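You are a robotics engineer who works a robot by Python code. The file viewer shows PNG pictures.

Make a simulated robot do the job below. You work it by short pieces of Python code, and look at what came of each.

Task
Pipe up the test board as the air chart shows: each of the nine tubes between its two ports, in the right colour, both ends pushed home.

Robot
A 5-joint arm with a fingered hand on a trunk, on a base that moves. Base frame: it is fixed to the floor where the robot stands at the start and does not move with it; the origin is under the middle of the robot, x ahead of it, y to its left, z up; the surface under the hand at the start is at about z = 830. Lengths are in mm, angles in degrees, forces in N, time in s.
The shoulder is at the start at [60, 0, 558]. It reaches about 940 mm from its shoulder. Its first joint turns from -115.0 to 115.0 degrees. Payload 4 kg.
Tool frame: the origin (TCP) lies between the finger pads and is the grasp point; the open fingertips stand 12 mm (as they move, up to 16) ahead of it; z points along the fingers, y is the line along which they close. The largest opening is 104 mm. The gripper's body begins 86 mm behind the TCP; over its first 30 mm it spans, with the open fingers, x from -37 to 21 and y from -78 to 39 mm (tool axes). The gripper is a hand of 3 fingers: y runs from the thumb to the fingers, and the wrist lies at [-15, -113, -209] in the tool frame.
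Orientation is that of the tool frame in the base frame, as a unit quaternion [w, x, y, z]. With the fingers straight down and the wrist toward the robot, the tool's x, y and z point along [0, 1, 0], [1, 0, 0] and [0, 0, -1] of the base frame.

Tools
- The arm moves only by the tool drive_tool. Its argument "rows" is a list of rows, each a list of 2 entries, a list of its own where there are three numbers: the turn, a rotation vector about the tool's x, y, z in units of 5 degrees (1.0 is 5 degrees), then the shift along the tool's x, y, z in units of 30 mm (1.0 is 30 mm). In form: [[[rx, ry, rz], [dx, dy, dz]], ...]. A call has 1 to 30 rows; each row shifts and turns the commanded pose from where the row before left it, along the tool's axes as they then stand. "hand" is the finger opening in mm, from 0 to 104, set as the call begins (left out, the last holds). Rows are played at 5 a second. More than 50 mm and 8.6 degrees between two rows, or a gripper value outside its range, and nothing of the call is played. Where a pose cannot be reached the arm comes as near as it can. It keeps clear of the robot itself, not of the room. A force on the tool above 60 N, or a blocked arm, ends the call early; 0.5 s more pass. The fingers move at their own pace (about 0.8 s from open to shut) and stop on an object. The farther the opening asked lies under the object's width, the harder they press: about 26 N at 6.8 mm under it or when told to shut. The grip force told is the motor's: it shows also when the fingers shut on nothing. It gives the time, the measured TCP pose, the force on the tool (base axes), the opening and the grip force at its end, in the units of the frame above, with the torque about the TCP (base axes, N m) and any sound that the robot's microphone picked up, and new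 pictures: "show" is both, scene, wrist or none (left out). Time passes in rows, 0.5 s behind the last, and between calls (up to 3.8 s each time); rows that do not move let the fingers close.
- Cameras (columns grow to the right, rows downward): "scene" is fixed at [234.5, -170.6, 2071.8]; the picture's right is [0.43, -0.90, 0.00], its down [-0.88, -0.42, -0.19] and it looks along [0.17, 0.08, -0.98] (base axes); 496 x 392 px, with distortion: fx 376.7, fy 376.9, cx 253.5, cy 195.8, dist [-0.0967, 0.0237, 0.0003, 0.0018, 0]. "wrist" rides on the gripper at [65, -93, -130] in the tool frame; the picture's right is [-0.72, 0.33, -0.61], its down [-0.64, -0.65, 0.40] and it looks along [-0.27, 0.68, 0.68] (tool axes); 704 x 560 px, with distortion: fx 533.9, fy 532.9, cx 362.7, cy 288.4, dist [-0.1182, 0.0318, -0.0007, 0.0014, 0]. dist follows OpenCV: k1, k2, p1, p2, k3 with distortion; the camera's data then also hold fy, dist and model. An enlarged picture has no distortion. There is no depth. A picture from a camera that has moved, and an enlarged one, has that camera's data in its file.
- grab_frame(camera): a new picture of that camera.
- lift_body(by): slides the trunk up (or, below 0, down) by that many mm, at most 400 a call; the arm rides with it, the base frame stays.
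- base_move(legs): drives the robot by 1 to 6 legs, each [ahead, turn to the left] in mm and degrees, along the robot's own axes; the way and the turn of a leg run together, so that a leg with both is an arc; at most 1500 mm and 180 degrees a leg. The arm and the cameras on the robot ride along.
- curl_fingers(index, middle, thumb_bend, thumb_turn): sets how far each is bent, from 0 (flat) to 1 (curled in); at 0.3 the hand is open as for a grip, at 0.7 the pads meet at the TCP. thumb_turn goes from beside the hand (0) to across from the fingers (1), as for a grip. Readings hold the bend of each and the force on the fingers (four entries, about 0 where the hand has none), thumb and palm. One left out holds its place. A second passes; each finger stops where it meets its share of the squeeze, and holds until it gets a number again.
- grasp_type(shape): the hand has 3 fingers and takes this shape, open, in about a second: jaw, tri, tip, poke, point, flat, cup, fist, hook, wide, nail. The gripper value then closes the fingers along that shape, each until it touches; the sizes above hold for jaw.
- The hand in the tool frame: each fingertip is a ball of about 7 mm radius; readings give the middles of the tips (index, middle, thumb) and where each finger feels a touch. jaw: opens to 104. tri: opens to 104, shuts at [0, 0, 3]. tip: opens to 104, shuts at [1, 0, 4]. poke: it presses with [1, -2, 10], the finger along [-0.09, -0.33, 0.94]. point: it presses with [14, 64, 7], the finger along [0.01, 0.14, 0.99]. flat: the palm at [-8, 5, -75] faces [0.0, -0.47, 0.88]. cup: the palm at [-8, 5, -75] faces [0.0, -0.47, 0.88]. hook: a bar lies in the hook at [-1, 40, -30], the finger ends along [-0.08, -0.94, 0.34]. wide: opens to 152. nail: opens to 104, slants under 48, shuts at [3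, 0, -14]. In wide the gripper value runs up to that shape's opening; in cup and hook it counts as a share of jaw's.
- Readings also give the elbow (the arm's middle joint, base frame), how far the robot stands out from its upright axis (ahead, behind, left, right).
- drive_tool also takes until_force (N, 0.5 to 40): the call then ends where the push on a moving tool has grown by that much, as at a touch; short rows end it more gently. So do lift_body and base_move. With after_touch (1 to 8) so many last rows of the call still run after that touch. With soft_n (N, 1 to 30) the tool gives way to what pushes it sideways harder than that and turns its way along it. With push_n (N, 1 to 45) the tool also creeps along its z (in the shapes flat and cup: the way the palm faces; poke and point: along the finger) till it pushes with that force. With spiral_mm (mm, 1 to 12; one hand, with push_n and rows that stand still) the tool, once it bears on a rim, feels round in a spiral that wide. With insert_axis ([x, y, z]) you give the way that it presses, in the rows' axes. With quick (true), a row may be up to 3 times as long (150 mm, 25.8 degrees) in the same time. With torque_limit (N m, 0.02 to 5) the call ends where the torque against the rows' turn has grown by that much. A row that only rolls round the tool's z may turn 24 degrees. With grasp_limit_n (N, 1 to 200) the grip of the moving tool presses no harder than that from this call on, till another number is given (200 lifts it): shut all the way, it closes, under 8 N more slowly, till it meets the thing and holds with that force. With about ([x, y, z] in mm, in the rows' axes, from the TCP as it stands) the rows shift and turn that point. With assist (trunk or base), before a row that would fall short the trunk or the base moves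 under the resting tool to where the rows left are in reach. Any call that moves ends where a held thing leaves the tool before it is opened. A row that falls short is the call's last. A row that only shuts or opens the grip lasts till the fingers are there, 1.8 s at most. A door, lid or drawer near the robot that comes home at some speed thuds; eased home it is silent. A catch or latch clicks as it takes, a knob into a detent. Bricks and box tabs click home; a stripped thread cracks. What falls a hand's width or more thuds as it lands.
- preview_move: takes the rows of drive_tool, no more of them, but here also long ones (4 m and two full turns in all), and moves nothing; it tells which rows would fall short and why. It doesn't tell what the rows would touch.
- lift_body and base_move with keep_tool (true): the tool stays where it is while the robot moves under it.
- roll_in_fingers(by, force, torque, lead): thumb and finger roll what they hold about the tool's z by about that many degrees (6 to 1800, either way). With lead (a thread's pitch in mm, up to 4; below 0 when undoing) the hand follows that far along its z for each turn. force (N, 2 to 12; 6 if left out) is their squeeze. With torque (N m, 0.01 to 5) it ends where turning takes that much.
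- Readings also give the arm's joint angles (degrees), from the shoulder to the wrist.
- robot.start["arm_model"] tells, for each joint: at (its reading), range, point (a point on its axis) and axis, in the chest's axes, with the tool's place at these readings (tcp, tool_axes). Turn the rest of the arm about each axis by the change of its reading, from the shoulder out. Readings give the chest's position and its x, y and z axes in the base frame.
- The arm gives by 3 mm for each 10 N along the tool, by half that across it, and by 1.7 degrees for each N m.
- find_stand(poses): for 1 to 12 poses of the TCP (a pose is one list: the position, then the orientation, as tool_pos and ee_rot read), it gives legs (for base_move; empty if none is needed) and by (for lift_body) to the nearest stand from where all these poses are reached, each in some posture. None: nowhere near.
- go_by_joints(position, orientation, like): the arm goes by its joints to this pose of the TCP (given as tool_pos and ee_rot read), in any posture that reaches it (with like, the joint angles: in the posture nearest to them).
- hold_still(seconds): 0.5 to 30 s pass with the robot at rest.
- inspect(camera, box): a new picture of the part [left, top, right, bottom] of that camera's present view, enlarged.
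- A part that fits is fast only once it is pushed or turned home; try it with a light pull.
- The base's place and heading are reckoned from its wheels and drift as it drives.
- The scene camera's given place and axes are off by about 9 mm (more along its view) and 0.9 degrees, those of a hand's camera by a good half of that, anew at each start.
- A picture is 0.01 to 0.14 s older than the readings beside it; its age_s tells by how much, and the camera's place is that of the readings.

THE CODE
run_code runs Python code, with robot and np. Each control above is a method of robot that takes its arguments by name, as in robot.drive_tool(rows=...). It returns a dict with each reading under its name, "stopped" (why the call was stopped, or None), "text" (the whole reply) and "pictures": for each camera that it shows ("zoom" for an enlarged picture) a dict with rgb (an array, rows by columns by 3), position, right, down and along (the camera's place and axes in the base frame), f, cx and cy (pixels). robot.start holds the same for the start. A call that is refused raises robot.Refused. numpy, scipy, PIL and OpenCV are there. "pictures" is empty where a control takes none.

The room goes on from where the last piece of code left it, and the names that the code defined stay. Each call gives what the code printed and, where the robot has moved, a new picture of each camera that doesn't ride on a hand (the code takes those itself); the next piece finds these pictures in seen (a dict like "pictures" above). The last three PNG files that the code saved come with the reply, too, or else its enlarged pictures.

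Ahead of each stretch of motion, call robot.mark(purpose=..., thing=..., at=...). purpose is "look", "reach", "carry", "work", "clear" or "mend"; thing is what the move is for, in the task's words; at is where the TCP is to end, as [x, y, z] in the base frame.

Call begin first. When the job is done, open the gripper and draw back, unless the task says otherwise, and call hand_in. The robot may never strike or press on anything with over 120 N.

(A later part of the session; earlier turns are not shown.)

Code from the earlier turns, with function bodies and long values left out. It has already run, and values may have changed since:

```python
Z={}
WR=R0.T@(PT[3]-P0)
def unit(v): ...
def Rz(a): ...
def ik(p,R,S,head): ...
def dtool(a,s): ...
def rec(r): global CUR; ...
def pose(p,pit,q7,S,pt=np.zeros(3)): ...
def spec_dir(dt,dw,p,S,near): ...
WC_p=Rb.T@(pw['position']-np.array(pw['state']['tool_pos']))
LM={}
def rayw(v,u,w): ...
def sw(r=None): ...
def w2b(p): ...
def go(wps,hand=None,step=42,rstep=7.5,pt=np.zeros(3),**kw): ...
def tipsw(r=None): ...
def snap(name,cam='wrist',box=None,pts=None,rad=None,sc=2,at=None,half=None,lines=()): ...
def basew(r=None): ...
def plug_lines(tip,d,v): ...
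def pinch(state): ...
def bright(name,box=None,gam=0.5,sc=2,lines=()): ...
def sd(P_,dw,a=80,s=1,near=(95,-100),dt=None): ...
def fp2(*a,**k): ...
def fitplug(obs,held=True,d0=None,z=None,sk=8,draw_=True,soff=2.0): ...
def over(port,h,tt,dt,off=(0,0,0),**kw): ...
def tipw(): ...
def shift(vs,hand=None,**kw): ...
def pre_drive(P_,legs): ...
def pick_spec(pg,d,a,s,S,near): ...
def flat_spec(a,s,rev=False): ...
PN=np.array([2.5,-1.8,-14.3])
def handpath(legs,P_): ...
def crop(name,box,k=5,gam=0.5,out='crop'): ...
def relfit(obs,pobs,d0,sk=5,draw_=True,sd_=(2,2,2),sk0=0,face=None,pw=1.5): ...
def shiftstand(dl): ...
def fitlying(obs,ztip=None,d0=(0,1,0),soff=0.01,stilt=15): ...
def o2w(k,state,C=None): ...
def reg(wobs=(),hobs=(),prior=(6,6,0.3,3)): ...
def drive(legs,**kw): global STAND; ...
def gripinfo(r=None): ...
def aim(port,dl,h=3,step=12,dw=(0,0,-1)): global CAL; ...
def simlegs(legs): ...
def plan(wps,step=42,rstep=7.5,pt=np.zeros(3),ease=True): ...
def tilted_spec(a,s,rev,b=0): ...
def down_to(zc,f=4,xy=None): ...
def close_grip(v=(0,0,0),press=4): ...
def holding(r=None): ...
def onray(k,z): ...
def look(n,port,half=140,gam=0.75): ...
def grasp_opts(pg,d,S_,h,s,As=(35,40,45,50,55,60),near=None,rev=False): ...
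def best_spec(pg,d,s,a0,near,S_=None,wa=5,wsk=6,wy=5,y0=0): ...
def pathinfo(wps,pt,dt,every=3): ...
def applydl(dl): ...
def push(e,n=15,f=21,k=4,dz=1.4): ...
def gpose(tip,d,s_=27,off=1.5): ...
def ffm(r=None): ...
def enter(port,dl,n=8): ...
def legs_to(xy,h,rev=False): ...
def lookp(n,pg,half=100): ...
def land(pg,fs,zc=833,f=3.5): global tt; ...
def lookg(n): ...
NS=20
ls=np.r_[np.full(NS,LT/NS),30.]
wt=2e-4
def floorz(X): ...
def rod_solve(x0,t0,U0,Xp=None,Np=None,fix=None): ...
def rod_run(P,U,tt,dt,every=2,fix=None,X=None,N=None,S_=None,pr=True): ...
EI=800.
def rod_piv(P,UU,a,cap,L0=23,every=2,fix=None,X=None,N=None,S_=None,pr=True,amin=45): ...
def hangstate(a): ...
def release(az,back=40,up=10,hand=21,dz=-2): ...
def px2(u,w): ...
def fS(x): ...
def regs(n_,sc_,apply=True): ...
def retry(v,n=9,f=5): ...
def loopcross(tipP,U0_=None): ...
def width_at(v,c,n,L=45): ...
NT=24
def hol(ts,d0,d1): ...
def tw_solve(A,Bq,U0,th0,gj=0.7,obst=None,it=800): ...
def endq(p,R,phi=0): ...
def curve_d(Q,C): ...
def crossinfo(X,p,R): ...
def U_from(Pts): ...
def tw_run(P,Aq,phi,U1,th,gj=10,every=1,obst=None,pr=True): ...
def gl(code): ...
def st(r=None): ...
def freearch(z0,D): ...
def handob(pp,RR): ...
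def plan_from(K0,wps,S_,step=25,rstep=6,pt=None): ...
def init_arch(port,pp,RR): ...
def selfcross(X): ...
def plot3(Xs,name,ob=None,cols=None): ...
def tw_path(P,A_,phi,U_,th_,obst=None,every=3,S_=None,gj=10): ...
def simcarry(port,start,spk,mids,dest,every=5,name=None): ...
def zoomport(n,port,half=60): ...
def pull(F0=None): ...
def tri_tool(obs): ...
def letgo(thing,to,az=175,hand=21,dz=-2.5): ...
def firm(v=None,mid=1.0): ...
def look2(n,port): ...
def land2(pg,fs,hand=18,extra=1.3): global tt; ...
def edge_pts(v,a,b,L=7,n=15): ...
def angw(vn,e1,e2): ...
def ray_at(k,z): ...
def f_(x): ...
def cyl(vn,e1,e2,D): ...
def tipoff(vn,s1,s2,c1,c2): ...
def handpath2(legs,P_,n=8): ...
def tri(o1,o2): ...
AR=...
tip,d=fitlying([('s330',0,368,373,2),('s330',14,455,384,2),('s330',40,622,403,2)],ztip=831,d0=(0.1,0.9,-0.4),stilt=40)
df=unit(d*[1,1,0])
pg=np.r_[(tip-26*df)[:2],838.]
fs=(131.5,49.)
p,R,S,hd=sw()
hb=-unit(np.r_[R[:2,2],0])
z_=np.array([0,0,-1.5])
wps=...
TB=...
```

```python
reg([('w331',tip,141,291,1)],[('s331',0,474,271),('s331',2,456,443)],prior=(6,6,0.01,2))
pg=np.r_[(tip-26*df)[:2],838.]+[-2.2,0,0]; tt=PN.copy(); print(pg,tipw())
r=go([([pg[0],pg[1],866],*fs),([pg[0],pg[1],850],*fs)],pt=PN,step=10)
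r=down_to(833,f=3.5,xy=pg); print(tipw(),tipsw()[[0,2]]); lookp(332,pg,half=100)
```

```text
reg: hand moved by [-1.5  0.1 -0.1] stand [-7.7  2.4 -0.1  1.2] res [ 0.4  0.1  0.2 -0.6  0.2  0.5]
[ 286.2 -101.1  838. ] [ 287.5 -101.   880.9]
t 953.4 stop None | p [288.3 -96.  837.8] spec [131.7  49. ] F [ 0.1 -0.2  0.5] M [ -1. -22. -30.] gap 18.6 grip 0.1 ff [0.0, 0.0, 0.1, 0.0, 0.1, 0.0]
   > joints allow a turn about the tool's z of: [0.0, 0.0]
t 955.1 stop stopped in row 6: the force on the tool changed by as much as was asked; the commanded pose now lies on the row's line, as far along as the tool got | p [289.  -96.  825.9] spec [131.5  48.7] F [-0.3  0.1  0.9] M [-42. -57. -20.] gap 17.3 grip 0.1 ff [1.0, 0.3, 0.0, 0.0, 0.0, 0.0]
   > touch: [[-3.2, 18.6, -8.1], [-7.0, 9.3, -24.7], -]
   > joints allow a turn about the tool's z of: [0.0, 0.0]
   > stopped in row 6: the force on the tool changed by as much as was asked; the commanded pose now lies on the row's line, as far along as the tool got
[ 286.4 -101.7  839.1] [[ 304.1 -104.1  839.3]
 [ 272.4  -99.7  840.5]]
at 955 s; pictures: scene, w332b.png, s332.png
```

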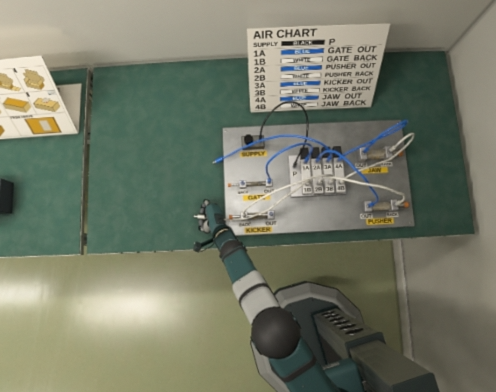

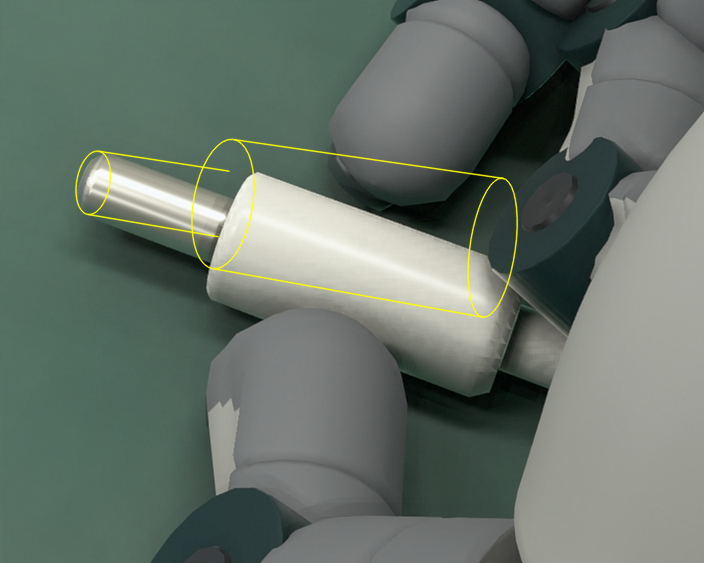

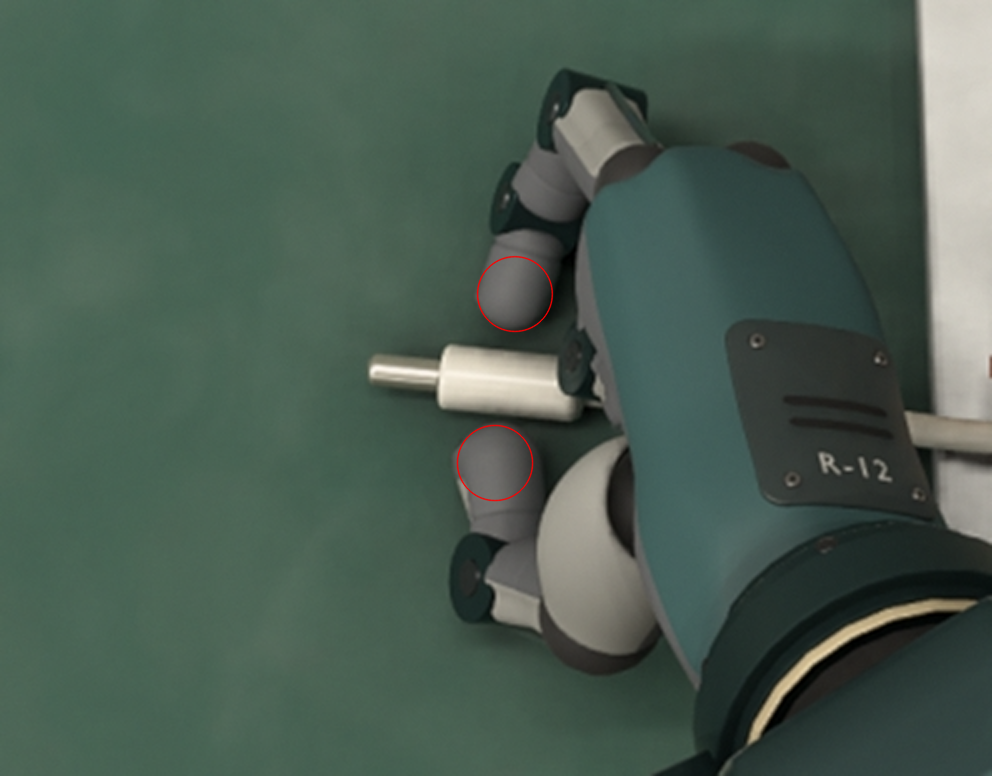

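```python
r=shift([[-0.3,-1.2,-0.7],[-0.5,-2.2,-1.5],[-0.5,-2.2,-1.5]],hand=9); gripinfo()
r=firm(); lookg(333)
```

```text
t 956.5 stop None | p [288.3 -98.  826.1] spec [131.4  48.6] F [-1.3  0.   2.8] M [-31.   6.   0.] gap 9.8 grip 9.4 ff [11.9, 0.1, 0.0, 0.0, 13.1, 0.0]
   > touch: [[6.2, 7.1, -10.4], -, [5.2, -4.7, -11.4]]
   > joints allow a turn about the tool's z of: [0.0, 0.0]
956.5 gap 9.8 grip 9.4 ff 11.9 13.1 balls 21.7 touch-centre [2.2 0.4 4.3]
957.2 gap 7.8 grip 25.8 ff 20.7 21.6 balls 21.0 touch-centre [1.5 0.8 5.4]
958.2 gap 6.0 grip 21.7 ff 21.7 21.9 balls 21.0 touch-centre [1.  0.1 4.9]
at 958 s; pictures: scene, w333b.png, s333.png
```

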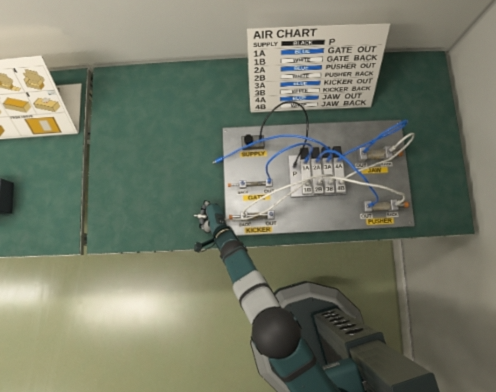

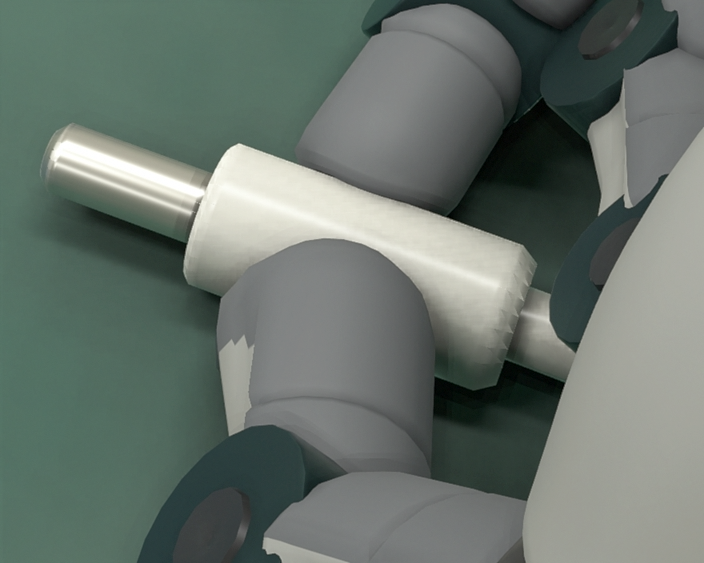

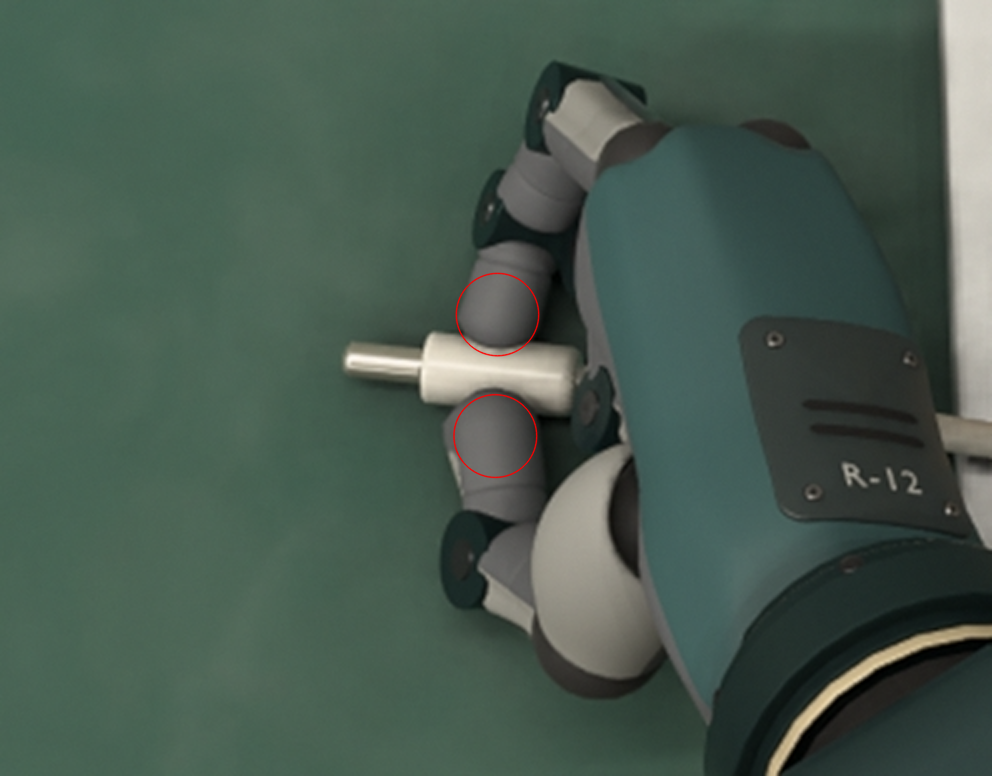

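```python
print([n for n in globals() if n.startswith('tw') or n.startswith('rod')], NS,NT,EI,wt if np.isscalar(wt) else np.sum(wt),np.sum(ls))
```

```text
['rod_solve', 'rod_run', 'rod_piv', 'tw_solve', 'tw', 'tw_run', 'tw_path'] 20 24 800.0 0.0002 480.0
at 958 s; pictures: none, as the robot has not moved
```

```python
p,R,S,hd=sw(); dt=dtool(60,1); tt=pinch(CUR)+25*dt; tip=tipw(); print(tip,basew())
wps1=[(tip+[-2,-4,35],131,42),([268,-105,945],128,15),([262,-150,1020],126,-8),([268,-190,1050],125,-16)]
P1=plan(wps1,pt=tt,step=34,rstep=6.5)
c0,h0=basew(); rad=548.; turn=-47.; Cc=np.r_[c0+rad*np.array([np.cos(np.radians(h0-90)),np.sin(np.radians(h0-90))]),0]; Larc=[[round(rad*np.radians(-turn),1),turn]]; print(Cc,Larc,simlegs(Larc))
Pa=[(Cc+Rz(a)@(P1[-1][0]-Cc),Rz(a)@P1[-1][1]) for a in np.linspace(0,turn,8)[1:]]
SL=Cc+Rz(turn)@(S-Cc); print(SL)
v=spec_dir(dtool(65,1),(0,0,-1),LM['GB']+[0,0,48],SL,(108,-75)); t_=Pa[-1][0]+Pa[-1][1]@tt; print(t_)
P3=plan_from((t_,125,-16),[([396,-232,1000],117,-48),([388,-240,945],111,-70),(LM['GB']+[0,0,23],v[0],v[1])],SL,step=28,rstep=6.5,pt=tt)[1:]
A_,phi,U_,X_=init_arch('B1',*P1[0])
G1=np.array([[386.6,-329,z] for z in range(900,980,12)]+[[395,-330,1000],[408,-335,1035],[425,-355,1070],[438,-390,1085],[446,-425,1060],[445,-445,1010]])
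th_=0; Xs=[]
for nm,PP,SS in (('lift',P1,S),('arc',Pa,SL),('down',P3,SL)):
    print(nm); U_,Xs_,th_=tw_path(PP,A_,phi,U_,th_,every=2,S_=SS); Xs+=Xs_
    print('  hand gaps to 3B, 1A arches',[[round((np.linalg.norm(handob(*q_)[:,None,:3]-A2,axis=2)-handob(*q_)[:,3:]-3).min()) for A2 in (AR,G1)] for q_ in PP[1::2]])
plot3(Xs+[AR,G1],'sim')
```

```text
[292.3 -75.7 839.7] (array([-261.8, -511.3]), np.float64(102.82022320317158))
[ 272.5 -389.7    0. ] [[np.float64(449.5), -47.0]] (array([-180.9,  -81.9]), np.float64(55.8), array([-147.1,  -32.3]), ('edge gap', 183, 'leg/wall gap', 203))
[-147.1  -32.2 1132.1]
[ 415.5 -250.2 1050. ]
lift
 1 [289. -81. 883.] [131.  40.] th -1 e 23 cross [-44. 163.] My 3.9 |M| 4.6 handgap 26 self 105
 3 [278. -91. 915.] [129.  28.] th -6 e 24 cross [-38. 166.] My 2.7 |M| 4.8 handgap 27 self 106
 5 [ 268. -104.  943.] [128.  16.] th -13 e 26 cross [-17. 337.] My 0.9 |M| 5.7 handgap 29 self 106
 7 [ 264. -123.  982.] [127.   3.] th -22 e 30 cross [-49. 162.] My -1.8 |M| 7.3 handgap 31 self 105
 9 [ 262. -155. 1025.] [126.  -9.] th -34 e 35 cross [-60. 156.] My -4.7 |M| 8.8 handgap 34 self 105
11 [ 268. -190. 1050.] [125. -16.] th -35 e 37 cross [ 23. 169.] My 0.0 |M| 1.3 handgap 31 self 105
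  hand gaps to 3B, 1A arches [[51, 168], [58, 175], [71, 188], [83, 195], [77, 188], [66, 172]]
arc
 1 [ 315. -194. 1050.] [135. -46.] th -33 e 38 cross [ 22. 169.] My 0.1 |M| 1.4 handgap 31 self 104
 3 [ 359. -210. 1050.] [128. -32.] th -31 e 39 cross [ 23. 168.] My 0.2 |M| 1.3 handgap 31 self 103
 5 [ 398. -234. 1050.] [125. -21.] th -28 e 40 cross [ 25. 168.] My 0.3 |M| 1.1 handgap 30 self 101
 6 [ 416. -250. 1050.] [125. -16.] th -26 e 41 cross [ 27. 167.] My 0.4 |M| 1.0 handgap 30 self 101
  hand gaps to 3B, 1A arches [[63, 142], [64, 111], [73, 81]]
down
 1 [ 407. -239. 1035.] [122. -28.] th -28 e 42 cross [ 39. 162.] My 0.2 |M| 0.5 handgap 31 self 101
 3 [ 400. -233. 1016.] [119. -39.] th -29 e 42 cross [ 49. 156.] My -0.1 |M| 1.7 handgap 31 self 101
 5 [ 395. -232.  994.] [116. -51.] th -29 e 42 cross [ 57. 150.] My -0.5 |M| 2.6 handgap 30 self 100
 7 [ 390. -237.  968.] [113. -64.] th -29 e 43 cross [ 62. 145.] My -0.8 |M| 3.3 handgap 30 self 99
 9 [ 387. -241.  929.] [110. -72.] th -31 e 43 cross [ 58. 147.] My 0.2 |M| 2.7 handgap 30 self 98
10 [ 386. -243.  901.] [110. -74.] th -34 e 43 cross [ 51. 153.] My 1.3 |M| 2.2 handgap 30 self 97
  hand gaps to 3B, 1A arches [[71, 76], [63, 82], [52, 82], [37, 80], [28, 77]]
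at 958 s; pictures: sim.png
```

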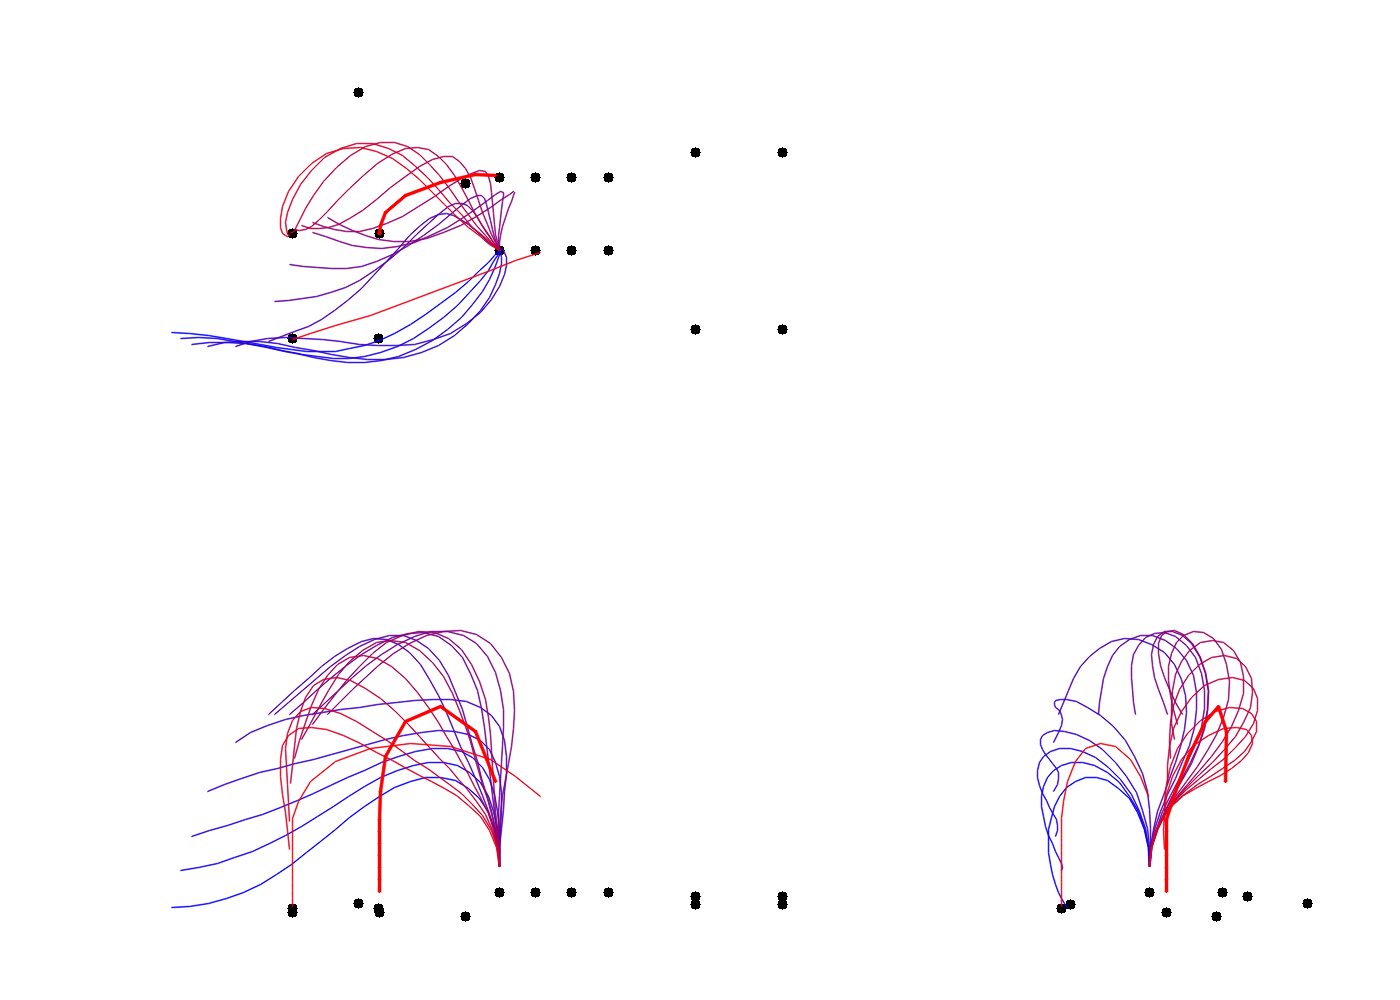

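```python
def curve3(vs,ps,scs,vw,pw2,scw):
    ps=np.array(ps,float); tpar=np.linspace(0,len(ps)-1,300); pd=np.c_[np.interp(tpar,range(len(ps)),ps[:,0]),np.interp(tpar,range(len(ps)),ps[:,1])]
    out=[]
    for u,w in pw2:
        o1,r1=rayw(Z[vw],(u+0.5)/scw-0.5,(w+0.5)/scw-0.5); best=[]
        for q in pd:
            o2,r2=rayw(Z[vs],(q[0]+0.5)/scs-0.5,(q[1]+0.5)/scs-0.5); n=unit(np.cross(r1,r2)); best.append(abs((o2-o1)@n))
        i=int(np.argmin(best)); out.append(np.r_[tri((vs,pd[i,0],pd[i,1],scs),(vw,u,w,scw)),best[i]])
    return np.array(out)
A3B=curve3('s279',[(128,598),(135,575),(150,555),(200,522),(260,492),(330,455),(430,420),(520,388),(620,358),(680,350),(707,362)],2,'w290',[(606,125),(596,143),(575,149),(545,144),(520,135),(480,103),(440,60),(405,10)],1); print(np.round(A3B))
A1A=curve3('s279',[(292,370),(280,335),(275,295),(290,255),(340,210),(400,178),(470,153),(525,144),(560,155),(570,180),(540,240)],2,'w290',[(484,110),(478,160),(460,188),(430,197),(400,189),(370,165),(352,120),(356,80),(375,45)],1); print(np.round(A1A))
A3A=curve3('s279',[(0,240),(100,185),(200,138),(300,107),(400,95),(500,103),(600,130),(660,165),(692,205)],2,'w290',[(470,175),(430,158),(380,143),(345,120),(325,80),(320,40)],1); print(np.round(A3A))
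```

```text
[[ 280. -243.  935.    0.]
 [ 289. -252.  973.    0.]
 [ 301. -279. 1008.    0.]
 [ 313. -317. 1038.    0.]
 [ 322. -346. 1055.    0.]
 [ 335. -391. 1054.    0.]
 [ 352. -433. 1029.    0.]
 [ 371. -475.  981.    0.]]
[[ 383. -326.  934.    0.]
 [ 388. -317. 1013.    0.]
 [ 402. -320. 1053.    0.]
 [ 418. -342. 1081.    0.]
 [ 427. -373. 1096.    0.]
 [ 438. -406. 1091.    0.]
 [ 455. -432. 1038.    0.]
 [ 492. -429.  919.    0.]
 [ 444. -451.  924.    0.]]
[[ 490. -203.  846.    0.]
 [ 514. -266.  863.    0.]
 [ 515. -352.  933.    0.]
 [ 492. -420.  991.    0.]
 [ 432. -485. 1063.    0.]
 [ 454. -502.  989.    0.]]
at 958 s; pictures: none, as the robot has not moved
```

```python
robot.mark(purpose='carry',thing='white 1B tube to GATE BACK',at=w2b(LM['GB']+[5,-10,50]))
wps1=[(tip+[-2,-4,35],131,42),([266,-105,945],128,15),([256,-155,1020],126,-8),([254,-198,1050],125,-16)]
r=go(wps1,pt=tt,step=34,rstep=6.5); gripinfo(); assert ffm()>17
turn=-50.; Larc=[[round(rad*np.radians(-turn),1),turn]]; print(np.round(handpath2(Larc,tipw(),10)).tolist())
snap('s334','scene',at=[330,-330,1000],half=70)
```

```text
t 961.1 stop None | p [ 265.6 -220.2 1057. ] spec [124.9 -15.8] F [ 0.7 -0.  -0.5] M [-18.  10. -30.] gap 5.9 grip 20.0 ff [20.0, 0.0, 0.1, 0.0, 20.4, 0.0]
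   > touch: [[4.6, 7.5, -10.0], -, [4.1, -3.5, -11.5]]
   > joints allow a turn about the tool's z of: [0.0, 0.0]
961.1 gap 5.9 grip 20.0 ff 20.0 20.4 balls 21.0 touch-centre [0.9 1.6 4.8]
[[295.0, -199.0, 1050.0], [336.0, -208.0, 1050.0], [374.0, -226.0, 1050.0], [407.0, -252.0, 1050.0]]
at 961 s; pictures: scene, s334.png
```

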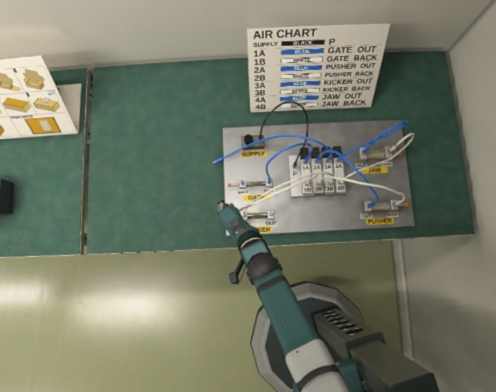

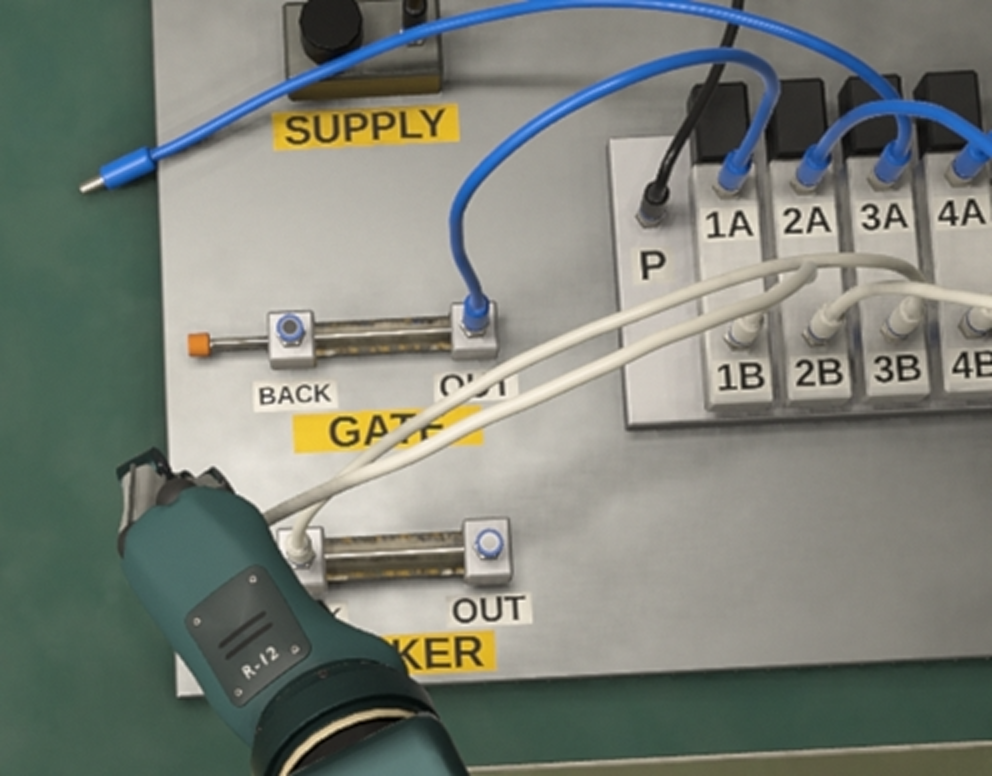

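```python
r=drive(Larc); gripinfo(); print(tipw()); p,R,S,hd=sw(); print(S,hd)
snap('s335','scene',at=[370,-300,1000],half=70,pts=tipsw()[[0,2]],rad=7); snap('w335',sc=2,pts=np.array([LM[k_] for k_ in ['GB','GO','KB','KO','knob','S']]),rad=6.2)
```

```text
plan (array([-163.9,  -58.4]), np.float64(52.8), array([-127.7,  -10.5]), ('edge gap', 164, 'leg/wall gap', 175))
t 964.4 stop None | p [ 396.2 -278.5 1054.8] spec [124.9 -15.7] F [-0.2 -0.4  0.1] M [-26.  14. -30.] gap 5.8 grip 20.4 ff [19.9, 0.0, 0.0, 0.1, 20.2, 0.0]
   > touch: [[4.0, 8.0, -10.1], -, [3.4, -4.1, -10.6]]
(array([-163.3,  -57.8]), np.float64(52.307225228105644))
964.4 gap 5.8 grip 20.4 ff 19.9 20.2 balls 21.0 touch-centre [0.2 1.5 5.2]
[ 405.2 -255.  1047.4]
[-126.6  -10.3 1131.8] 52.307225228105644
at 964 s; pictures: scene, s335.png, w335.png
```

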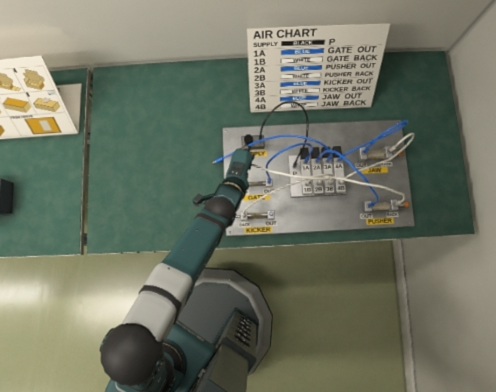

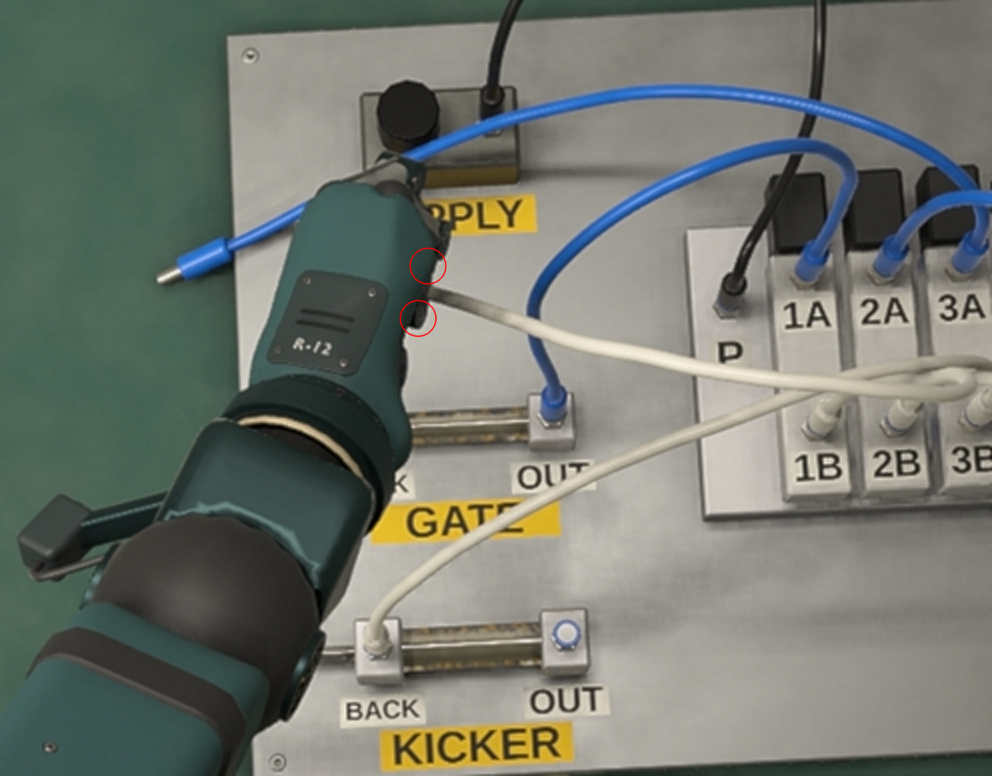

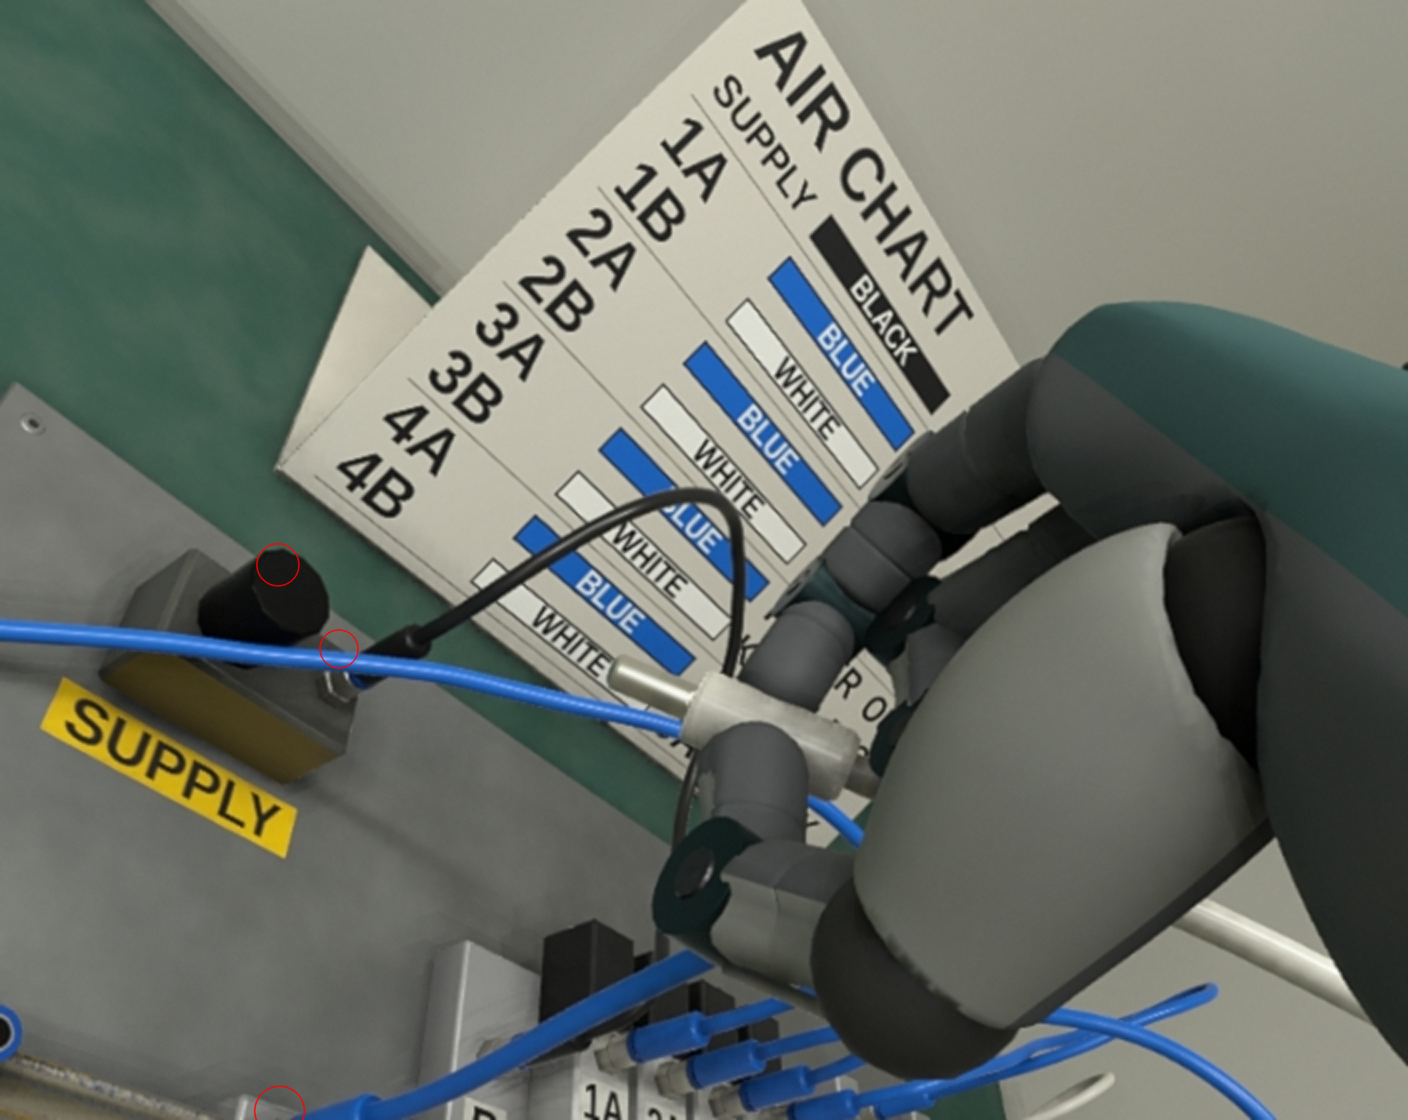

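```python
regs('s335',{0:(306,281),1:(372,293),2:(275,349),3:(343,363)},apply=False)
reg([('w335','knob',290,589,2),('w335','S',366,673,2),('w335','GB',-2,1033,2)],prior=(15,15,1,2))
regs('s335',{0:(306,281),1:(372,293),2:(275,349),3:(343,363)},apply=False)
dt=dtool(60,1); tt=pinch(CUR)+25*dt; print(tipw())
hov=sd(LM['GB']+[0,1,25],(0,0,-1),dt=dt,near=(112,-72)); print(hov)
wps=[([396,-232,1000],119,-46),([388,-238,948],114,-66),hov]
print('gaps',[[round((np.linalg.norm(handob(*q_)[:,None,:3]-A2,axis=2)-handob(*q_)[:,3:]-3).min()) for A2 in (AR,G1)] for q_ in plan(wps,pt=tt)])
r=go(wps,pt=tt,step=28,rstep=6.5); gripinfo()
look(336,'GB'); snap('w336a',sc=2,pts=np.array([LM[k_] for k_ in ['GB','GO','KB','KO','B1','B2','A1','P']]),rad=6.2)
```

```text
screws: hand shift [ 1.5 12.6] res [-0.  -0.  -0.5 -0.3  0.6  0.6 -0.1 -0.3]
reg: hand moved by [3.1 9.9 0.4] stand [-3.9 13.  -0.1  1.5] res [ 2.4  0.3 -1.9 -0.5 -0.4  0.1]
screws: hand shift [-1.8  2.6] res [ 0.  -0.  -0.5 -0.3  0.6  0.5 -0.1 -0.2]
[ 409.5 -246.2 1048.1]
(array([ 386.5, -241.7,  903.5]), np.float64(113.53535871599166), np.float64(-70.83958352300871))
gaps [[75, 73], [72, 77], [68, 80], [64, 84], [59, 83], [52, 82], [44, 81], [38, 79], [30, 77], [30, 76]]
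t 967.1 stop None | p [ 389.4 -254.6  925.6] spec [113.5 -70.9] F [ 0.6 -0.6 -0.1] M [ 22. -23. -20.] gap 5.7 grip 20.4 ff [20.2, 0.0, 0.0, 0.0, 20.0, 0.0]
   > touch: [[3.8, 7.3, -10.3], -, [3.8, -4.3, -11.1]]
   > joints allow a turn about the tool's z of: [0.0, 0.0]
967.1 gap 5.7 grip 20.4 ff 20.2 20.0 balls 21.0 touch-centre [0.3 1.1 4.8]
at 967 s; pictures: scene, w336b.png, s336.png, w336a.png
```

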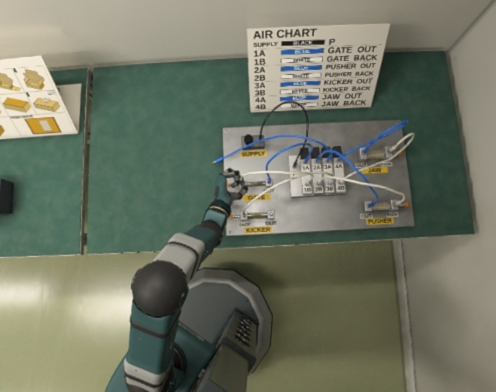

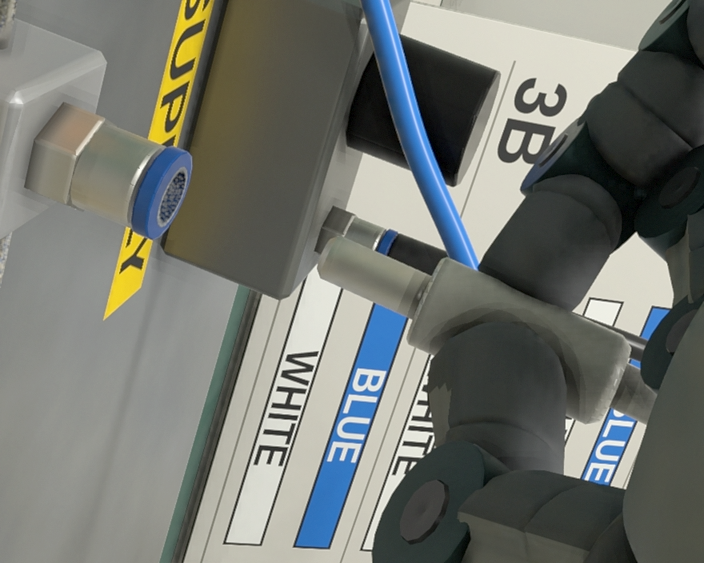

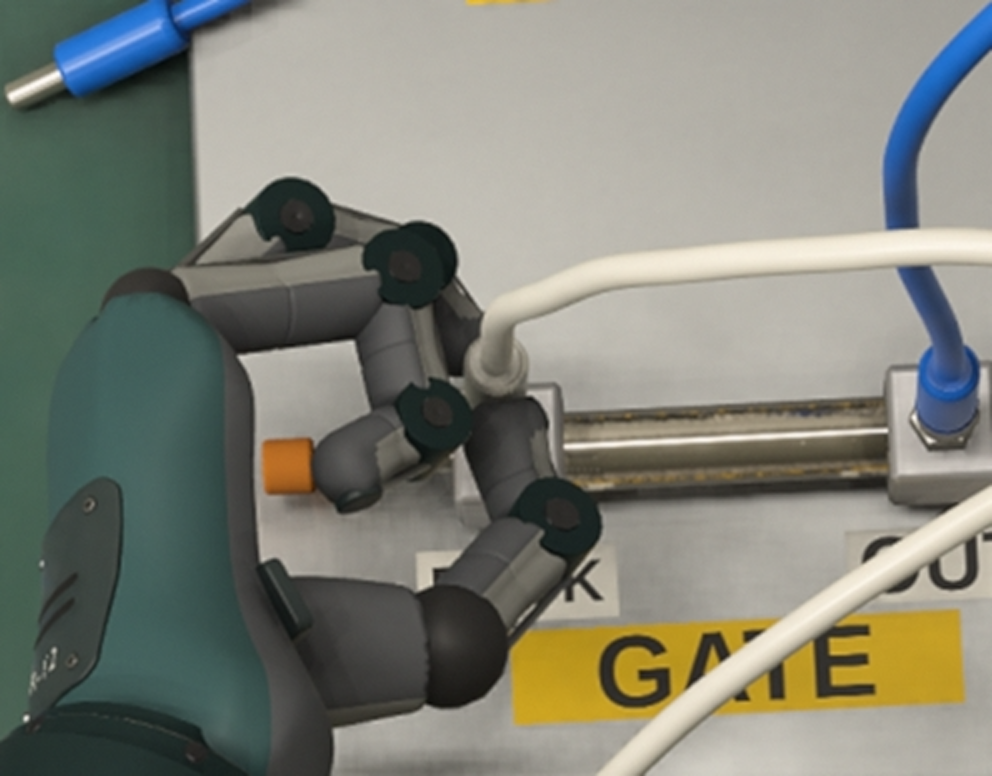

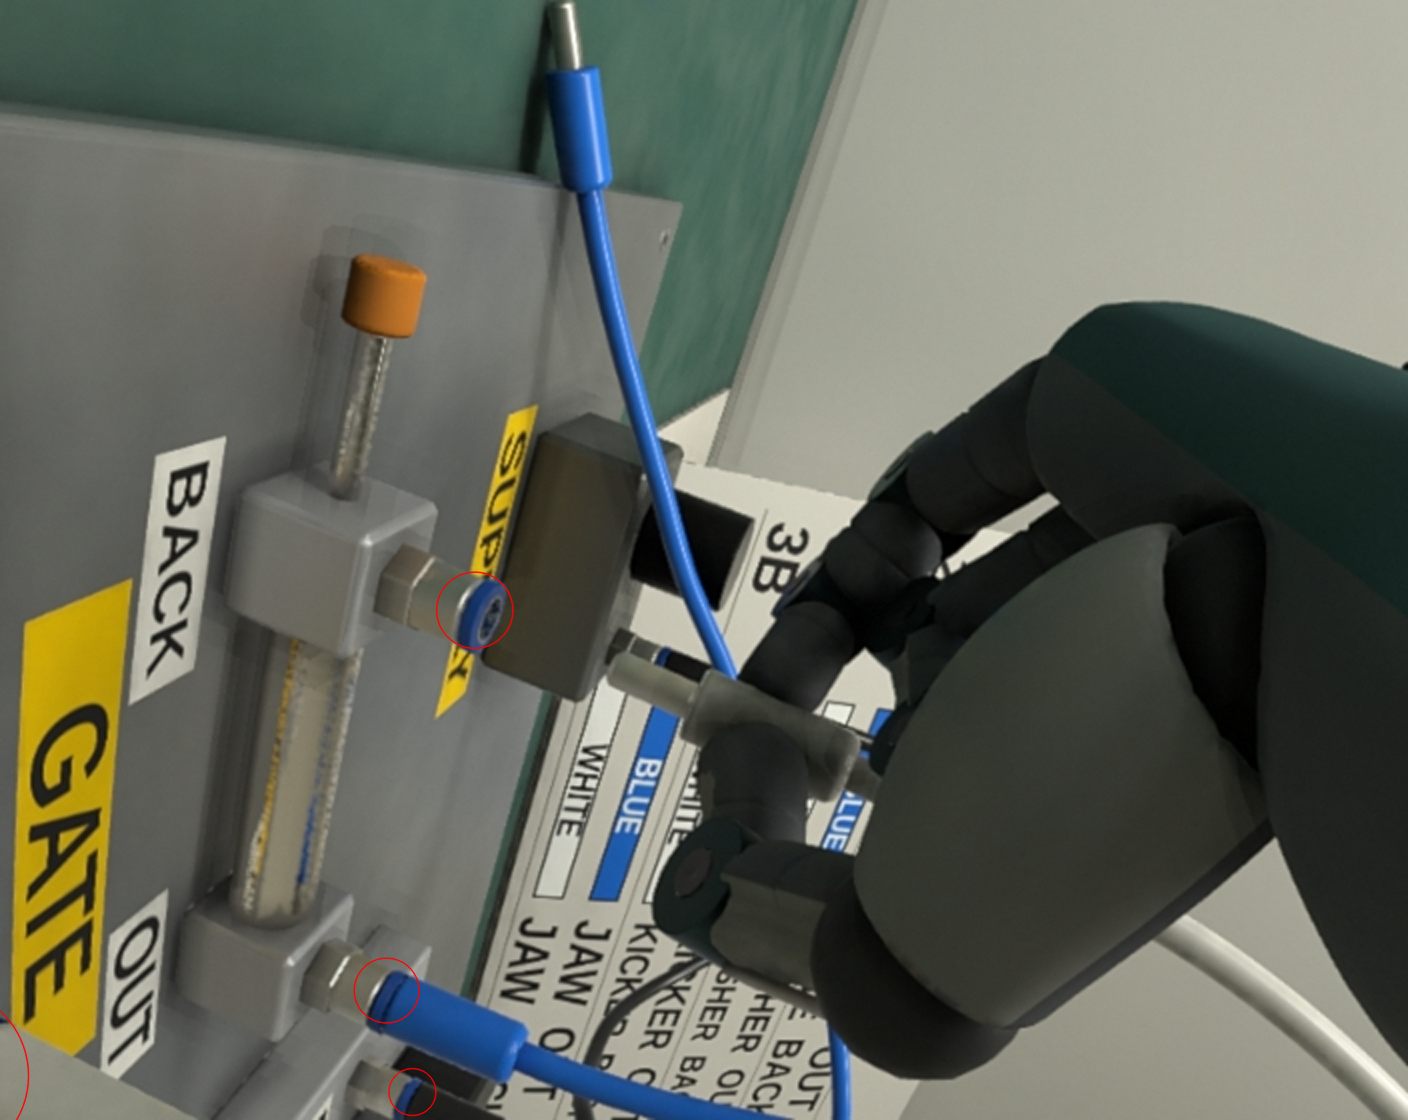

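```python
reg([('w336','GB',173,197,1),('w336a','GO',396,1005,2),('w336a','P',419,1102,2),('w336a','S',666,662,2)],prior=(4,4,0.4,3))
p,R,S,hd=sw(); snap('w337',at=p+R@PN+R@dtool(60,1)*6,half=66,sc=None); bright('w337',sc=1,gam=0.7)
```

```text
reg: hand moved by [ 2.2 -0.4 -3.7] stand [-1.8 12.3 -0.1 -2.1] res [-0.4  0.1  0.4 -0.3  0.3  0.1 -0.6  0.1]
at 967 s; pictures: w337b.png
```

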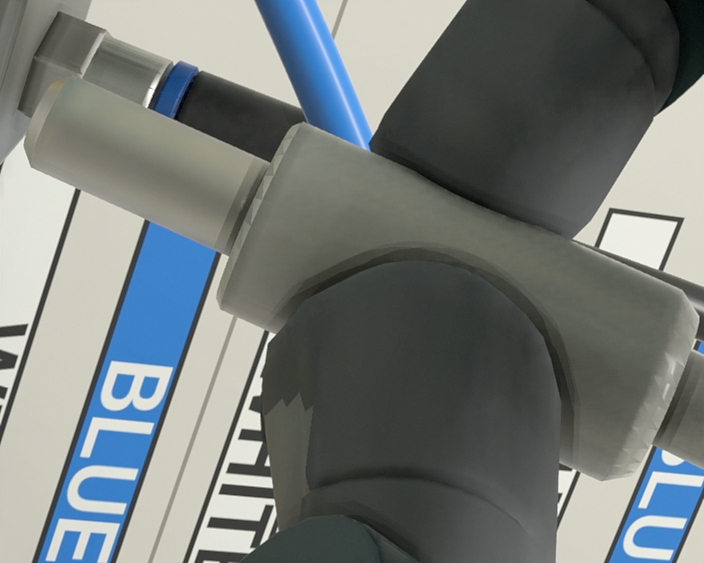

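```python
obs=[('w337',0,37,118,1),('w337',14,255,210,1),('w337',40,662,393,1),('s336',40,497,368,2)]
pobs=[('w336','GB',173,197,1)]
tt,dt,dl=relfit(obs,pobs,dtool(62,1),sd_=(1,1,1),face=(14,-2,2),draw_=False)
r=aim('GB',dl,3.5); look2(338,'GB'); zoomport(339,'GB')
```

```text
fit cost 6.4 tip-port [-2.7  1.6 21.9] sd [1.  0.6 0.3] d [  -1.    5. -100.] tilt 2.6 hand shift [-1.2  0.4  0.1] scale 0.999
  in tool: tip [26.3 -0.2 -2.2] a 62.5 skew 0.8 pinch from tip 23.9 axis-pinch [ 1.3 -2.  -2.5] face -3.4
t 967.9 stop None | p [ 394.3 -255.8  904.9] spec [112.2 -73.2] F [-0.5  0.4 -1. ] M [ 17. -32.  20.] gap 5.7 grip 19.9 ff [20.1, 0.0, 0.1, 0.0, 19.9, 0.0]
   > touch: [[4.3, 7.2, -9.7], -, [3.9, -4.3, -10.8]]
   > joints allow a turn about the tool's z of: [0.0, 0.0]
tip-port [ 1.1 -0.7  4.1] port px [197.  208.4]
at 968 s; pictures: scene, w338b.png, s338.png, w339b.png
```

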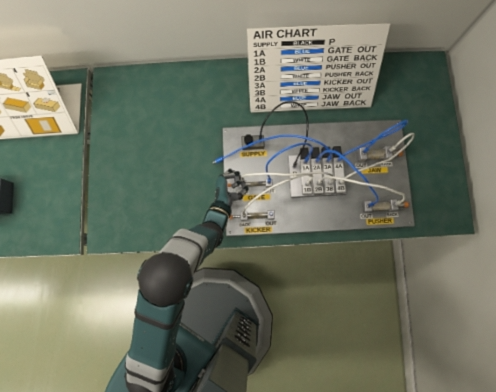

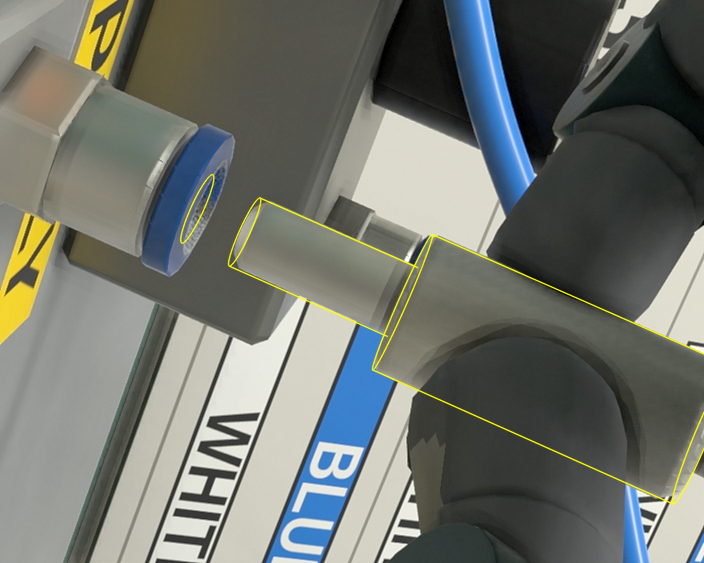

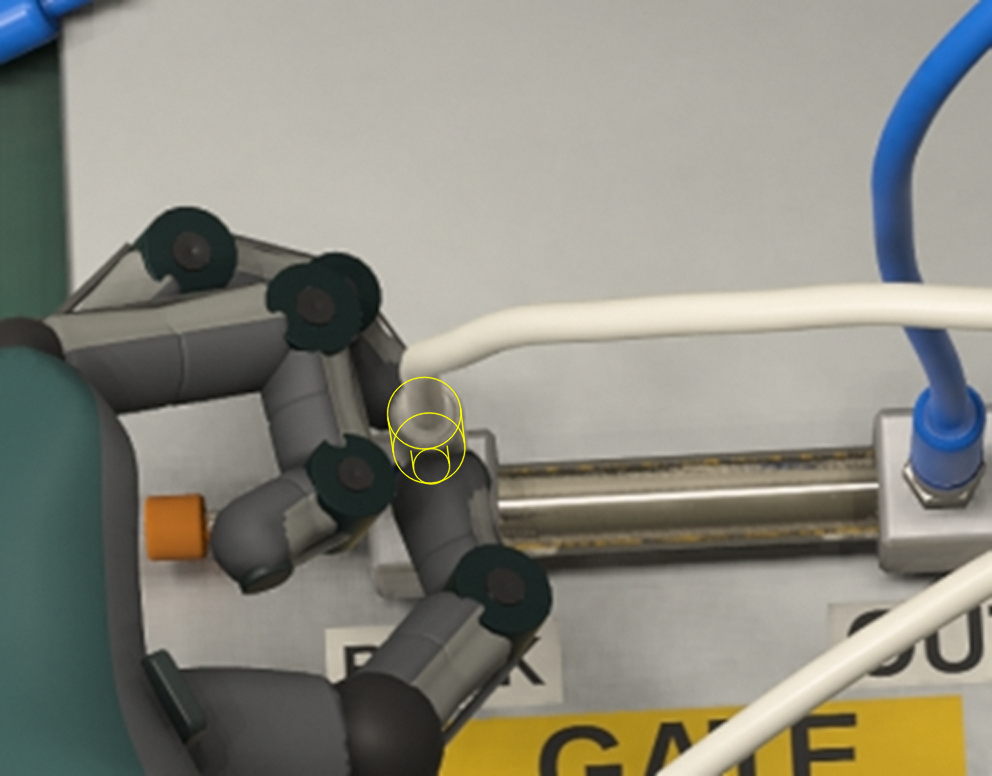

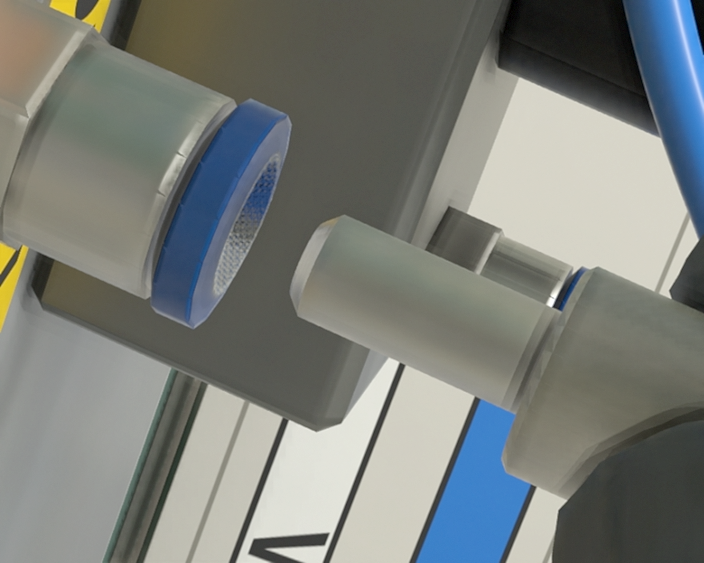

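```python
e=tipoff('w339',((348,216),(420,248)),((303,319),(372,350)),((252,99),(285,114)),((156,311),(187,326)))
obs=[('w339',0,309,261,1),('w339',14,540,363,1),('w338',None,440,322,1),('s338',40,425,414,2)]
pobs=[('w339','GB',242,223,1)]
tt_,dt_,dl=relfit(obs,pobs,dt,sd_=(1.5,1.5,1.5),face=(14,-3,2),draw_=False)
```

```text
stem-collar [ 1.7 -1.4  8.2] depth 2.2 lateral(left) -0.4 (np.int64(15), np.int64(15)) (np.int64(15), np.int64(15))
fit cost 3.7 tip-port [ 1.6 -1.3  3.9] sd [1.1 0.6 0.2] d [   2.   -0. -100.] tilt 0.9 hand shift [-1.8  0.6  0. ] scale 0.992
  in tool: tip [25.5  1.4 -0.2] a 61.9 skew 1.5 pinch from tip 23.6 axis-pinch [ 0.6 -0.7 -1.1] face -4.3
at 968 s; pictures: none, as the robot has not moved
```

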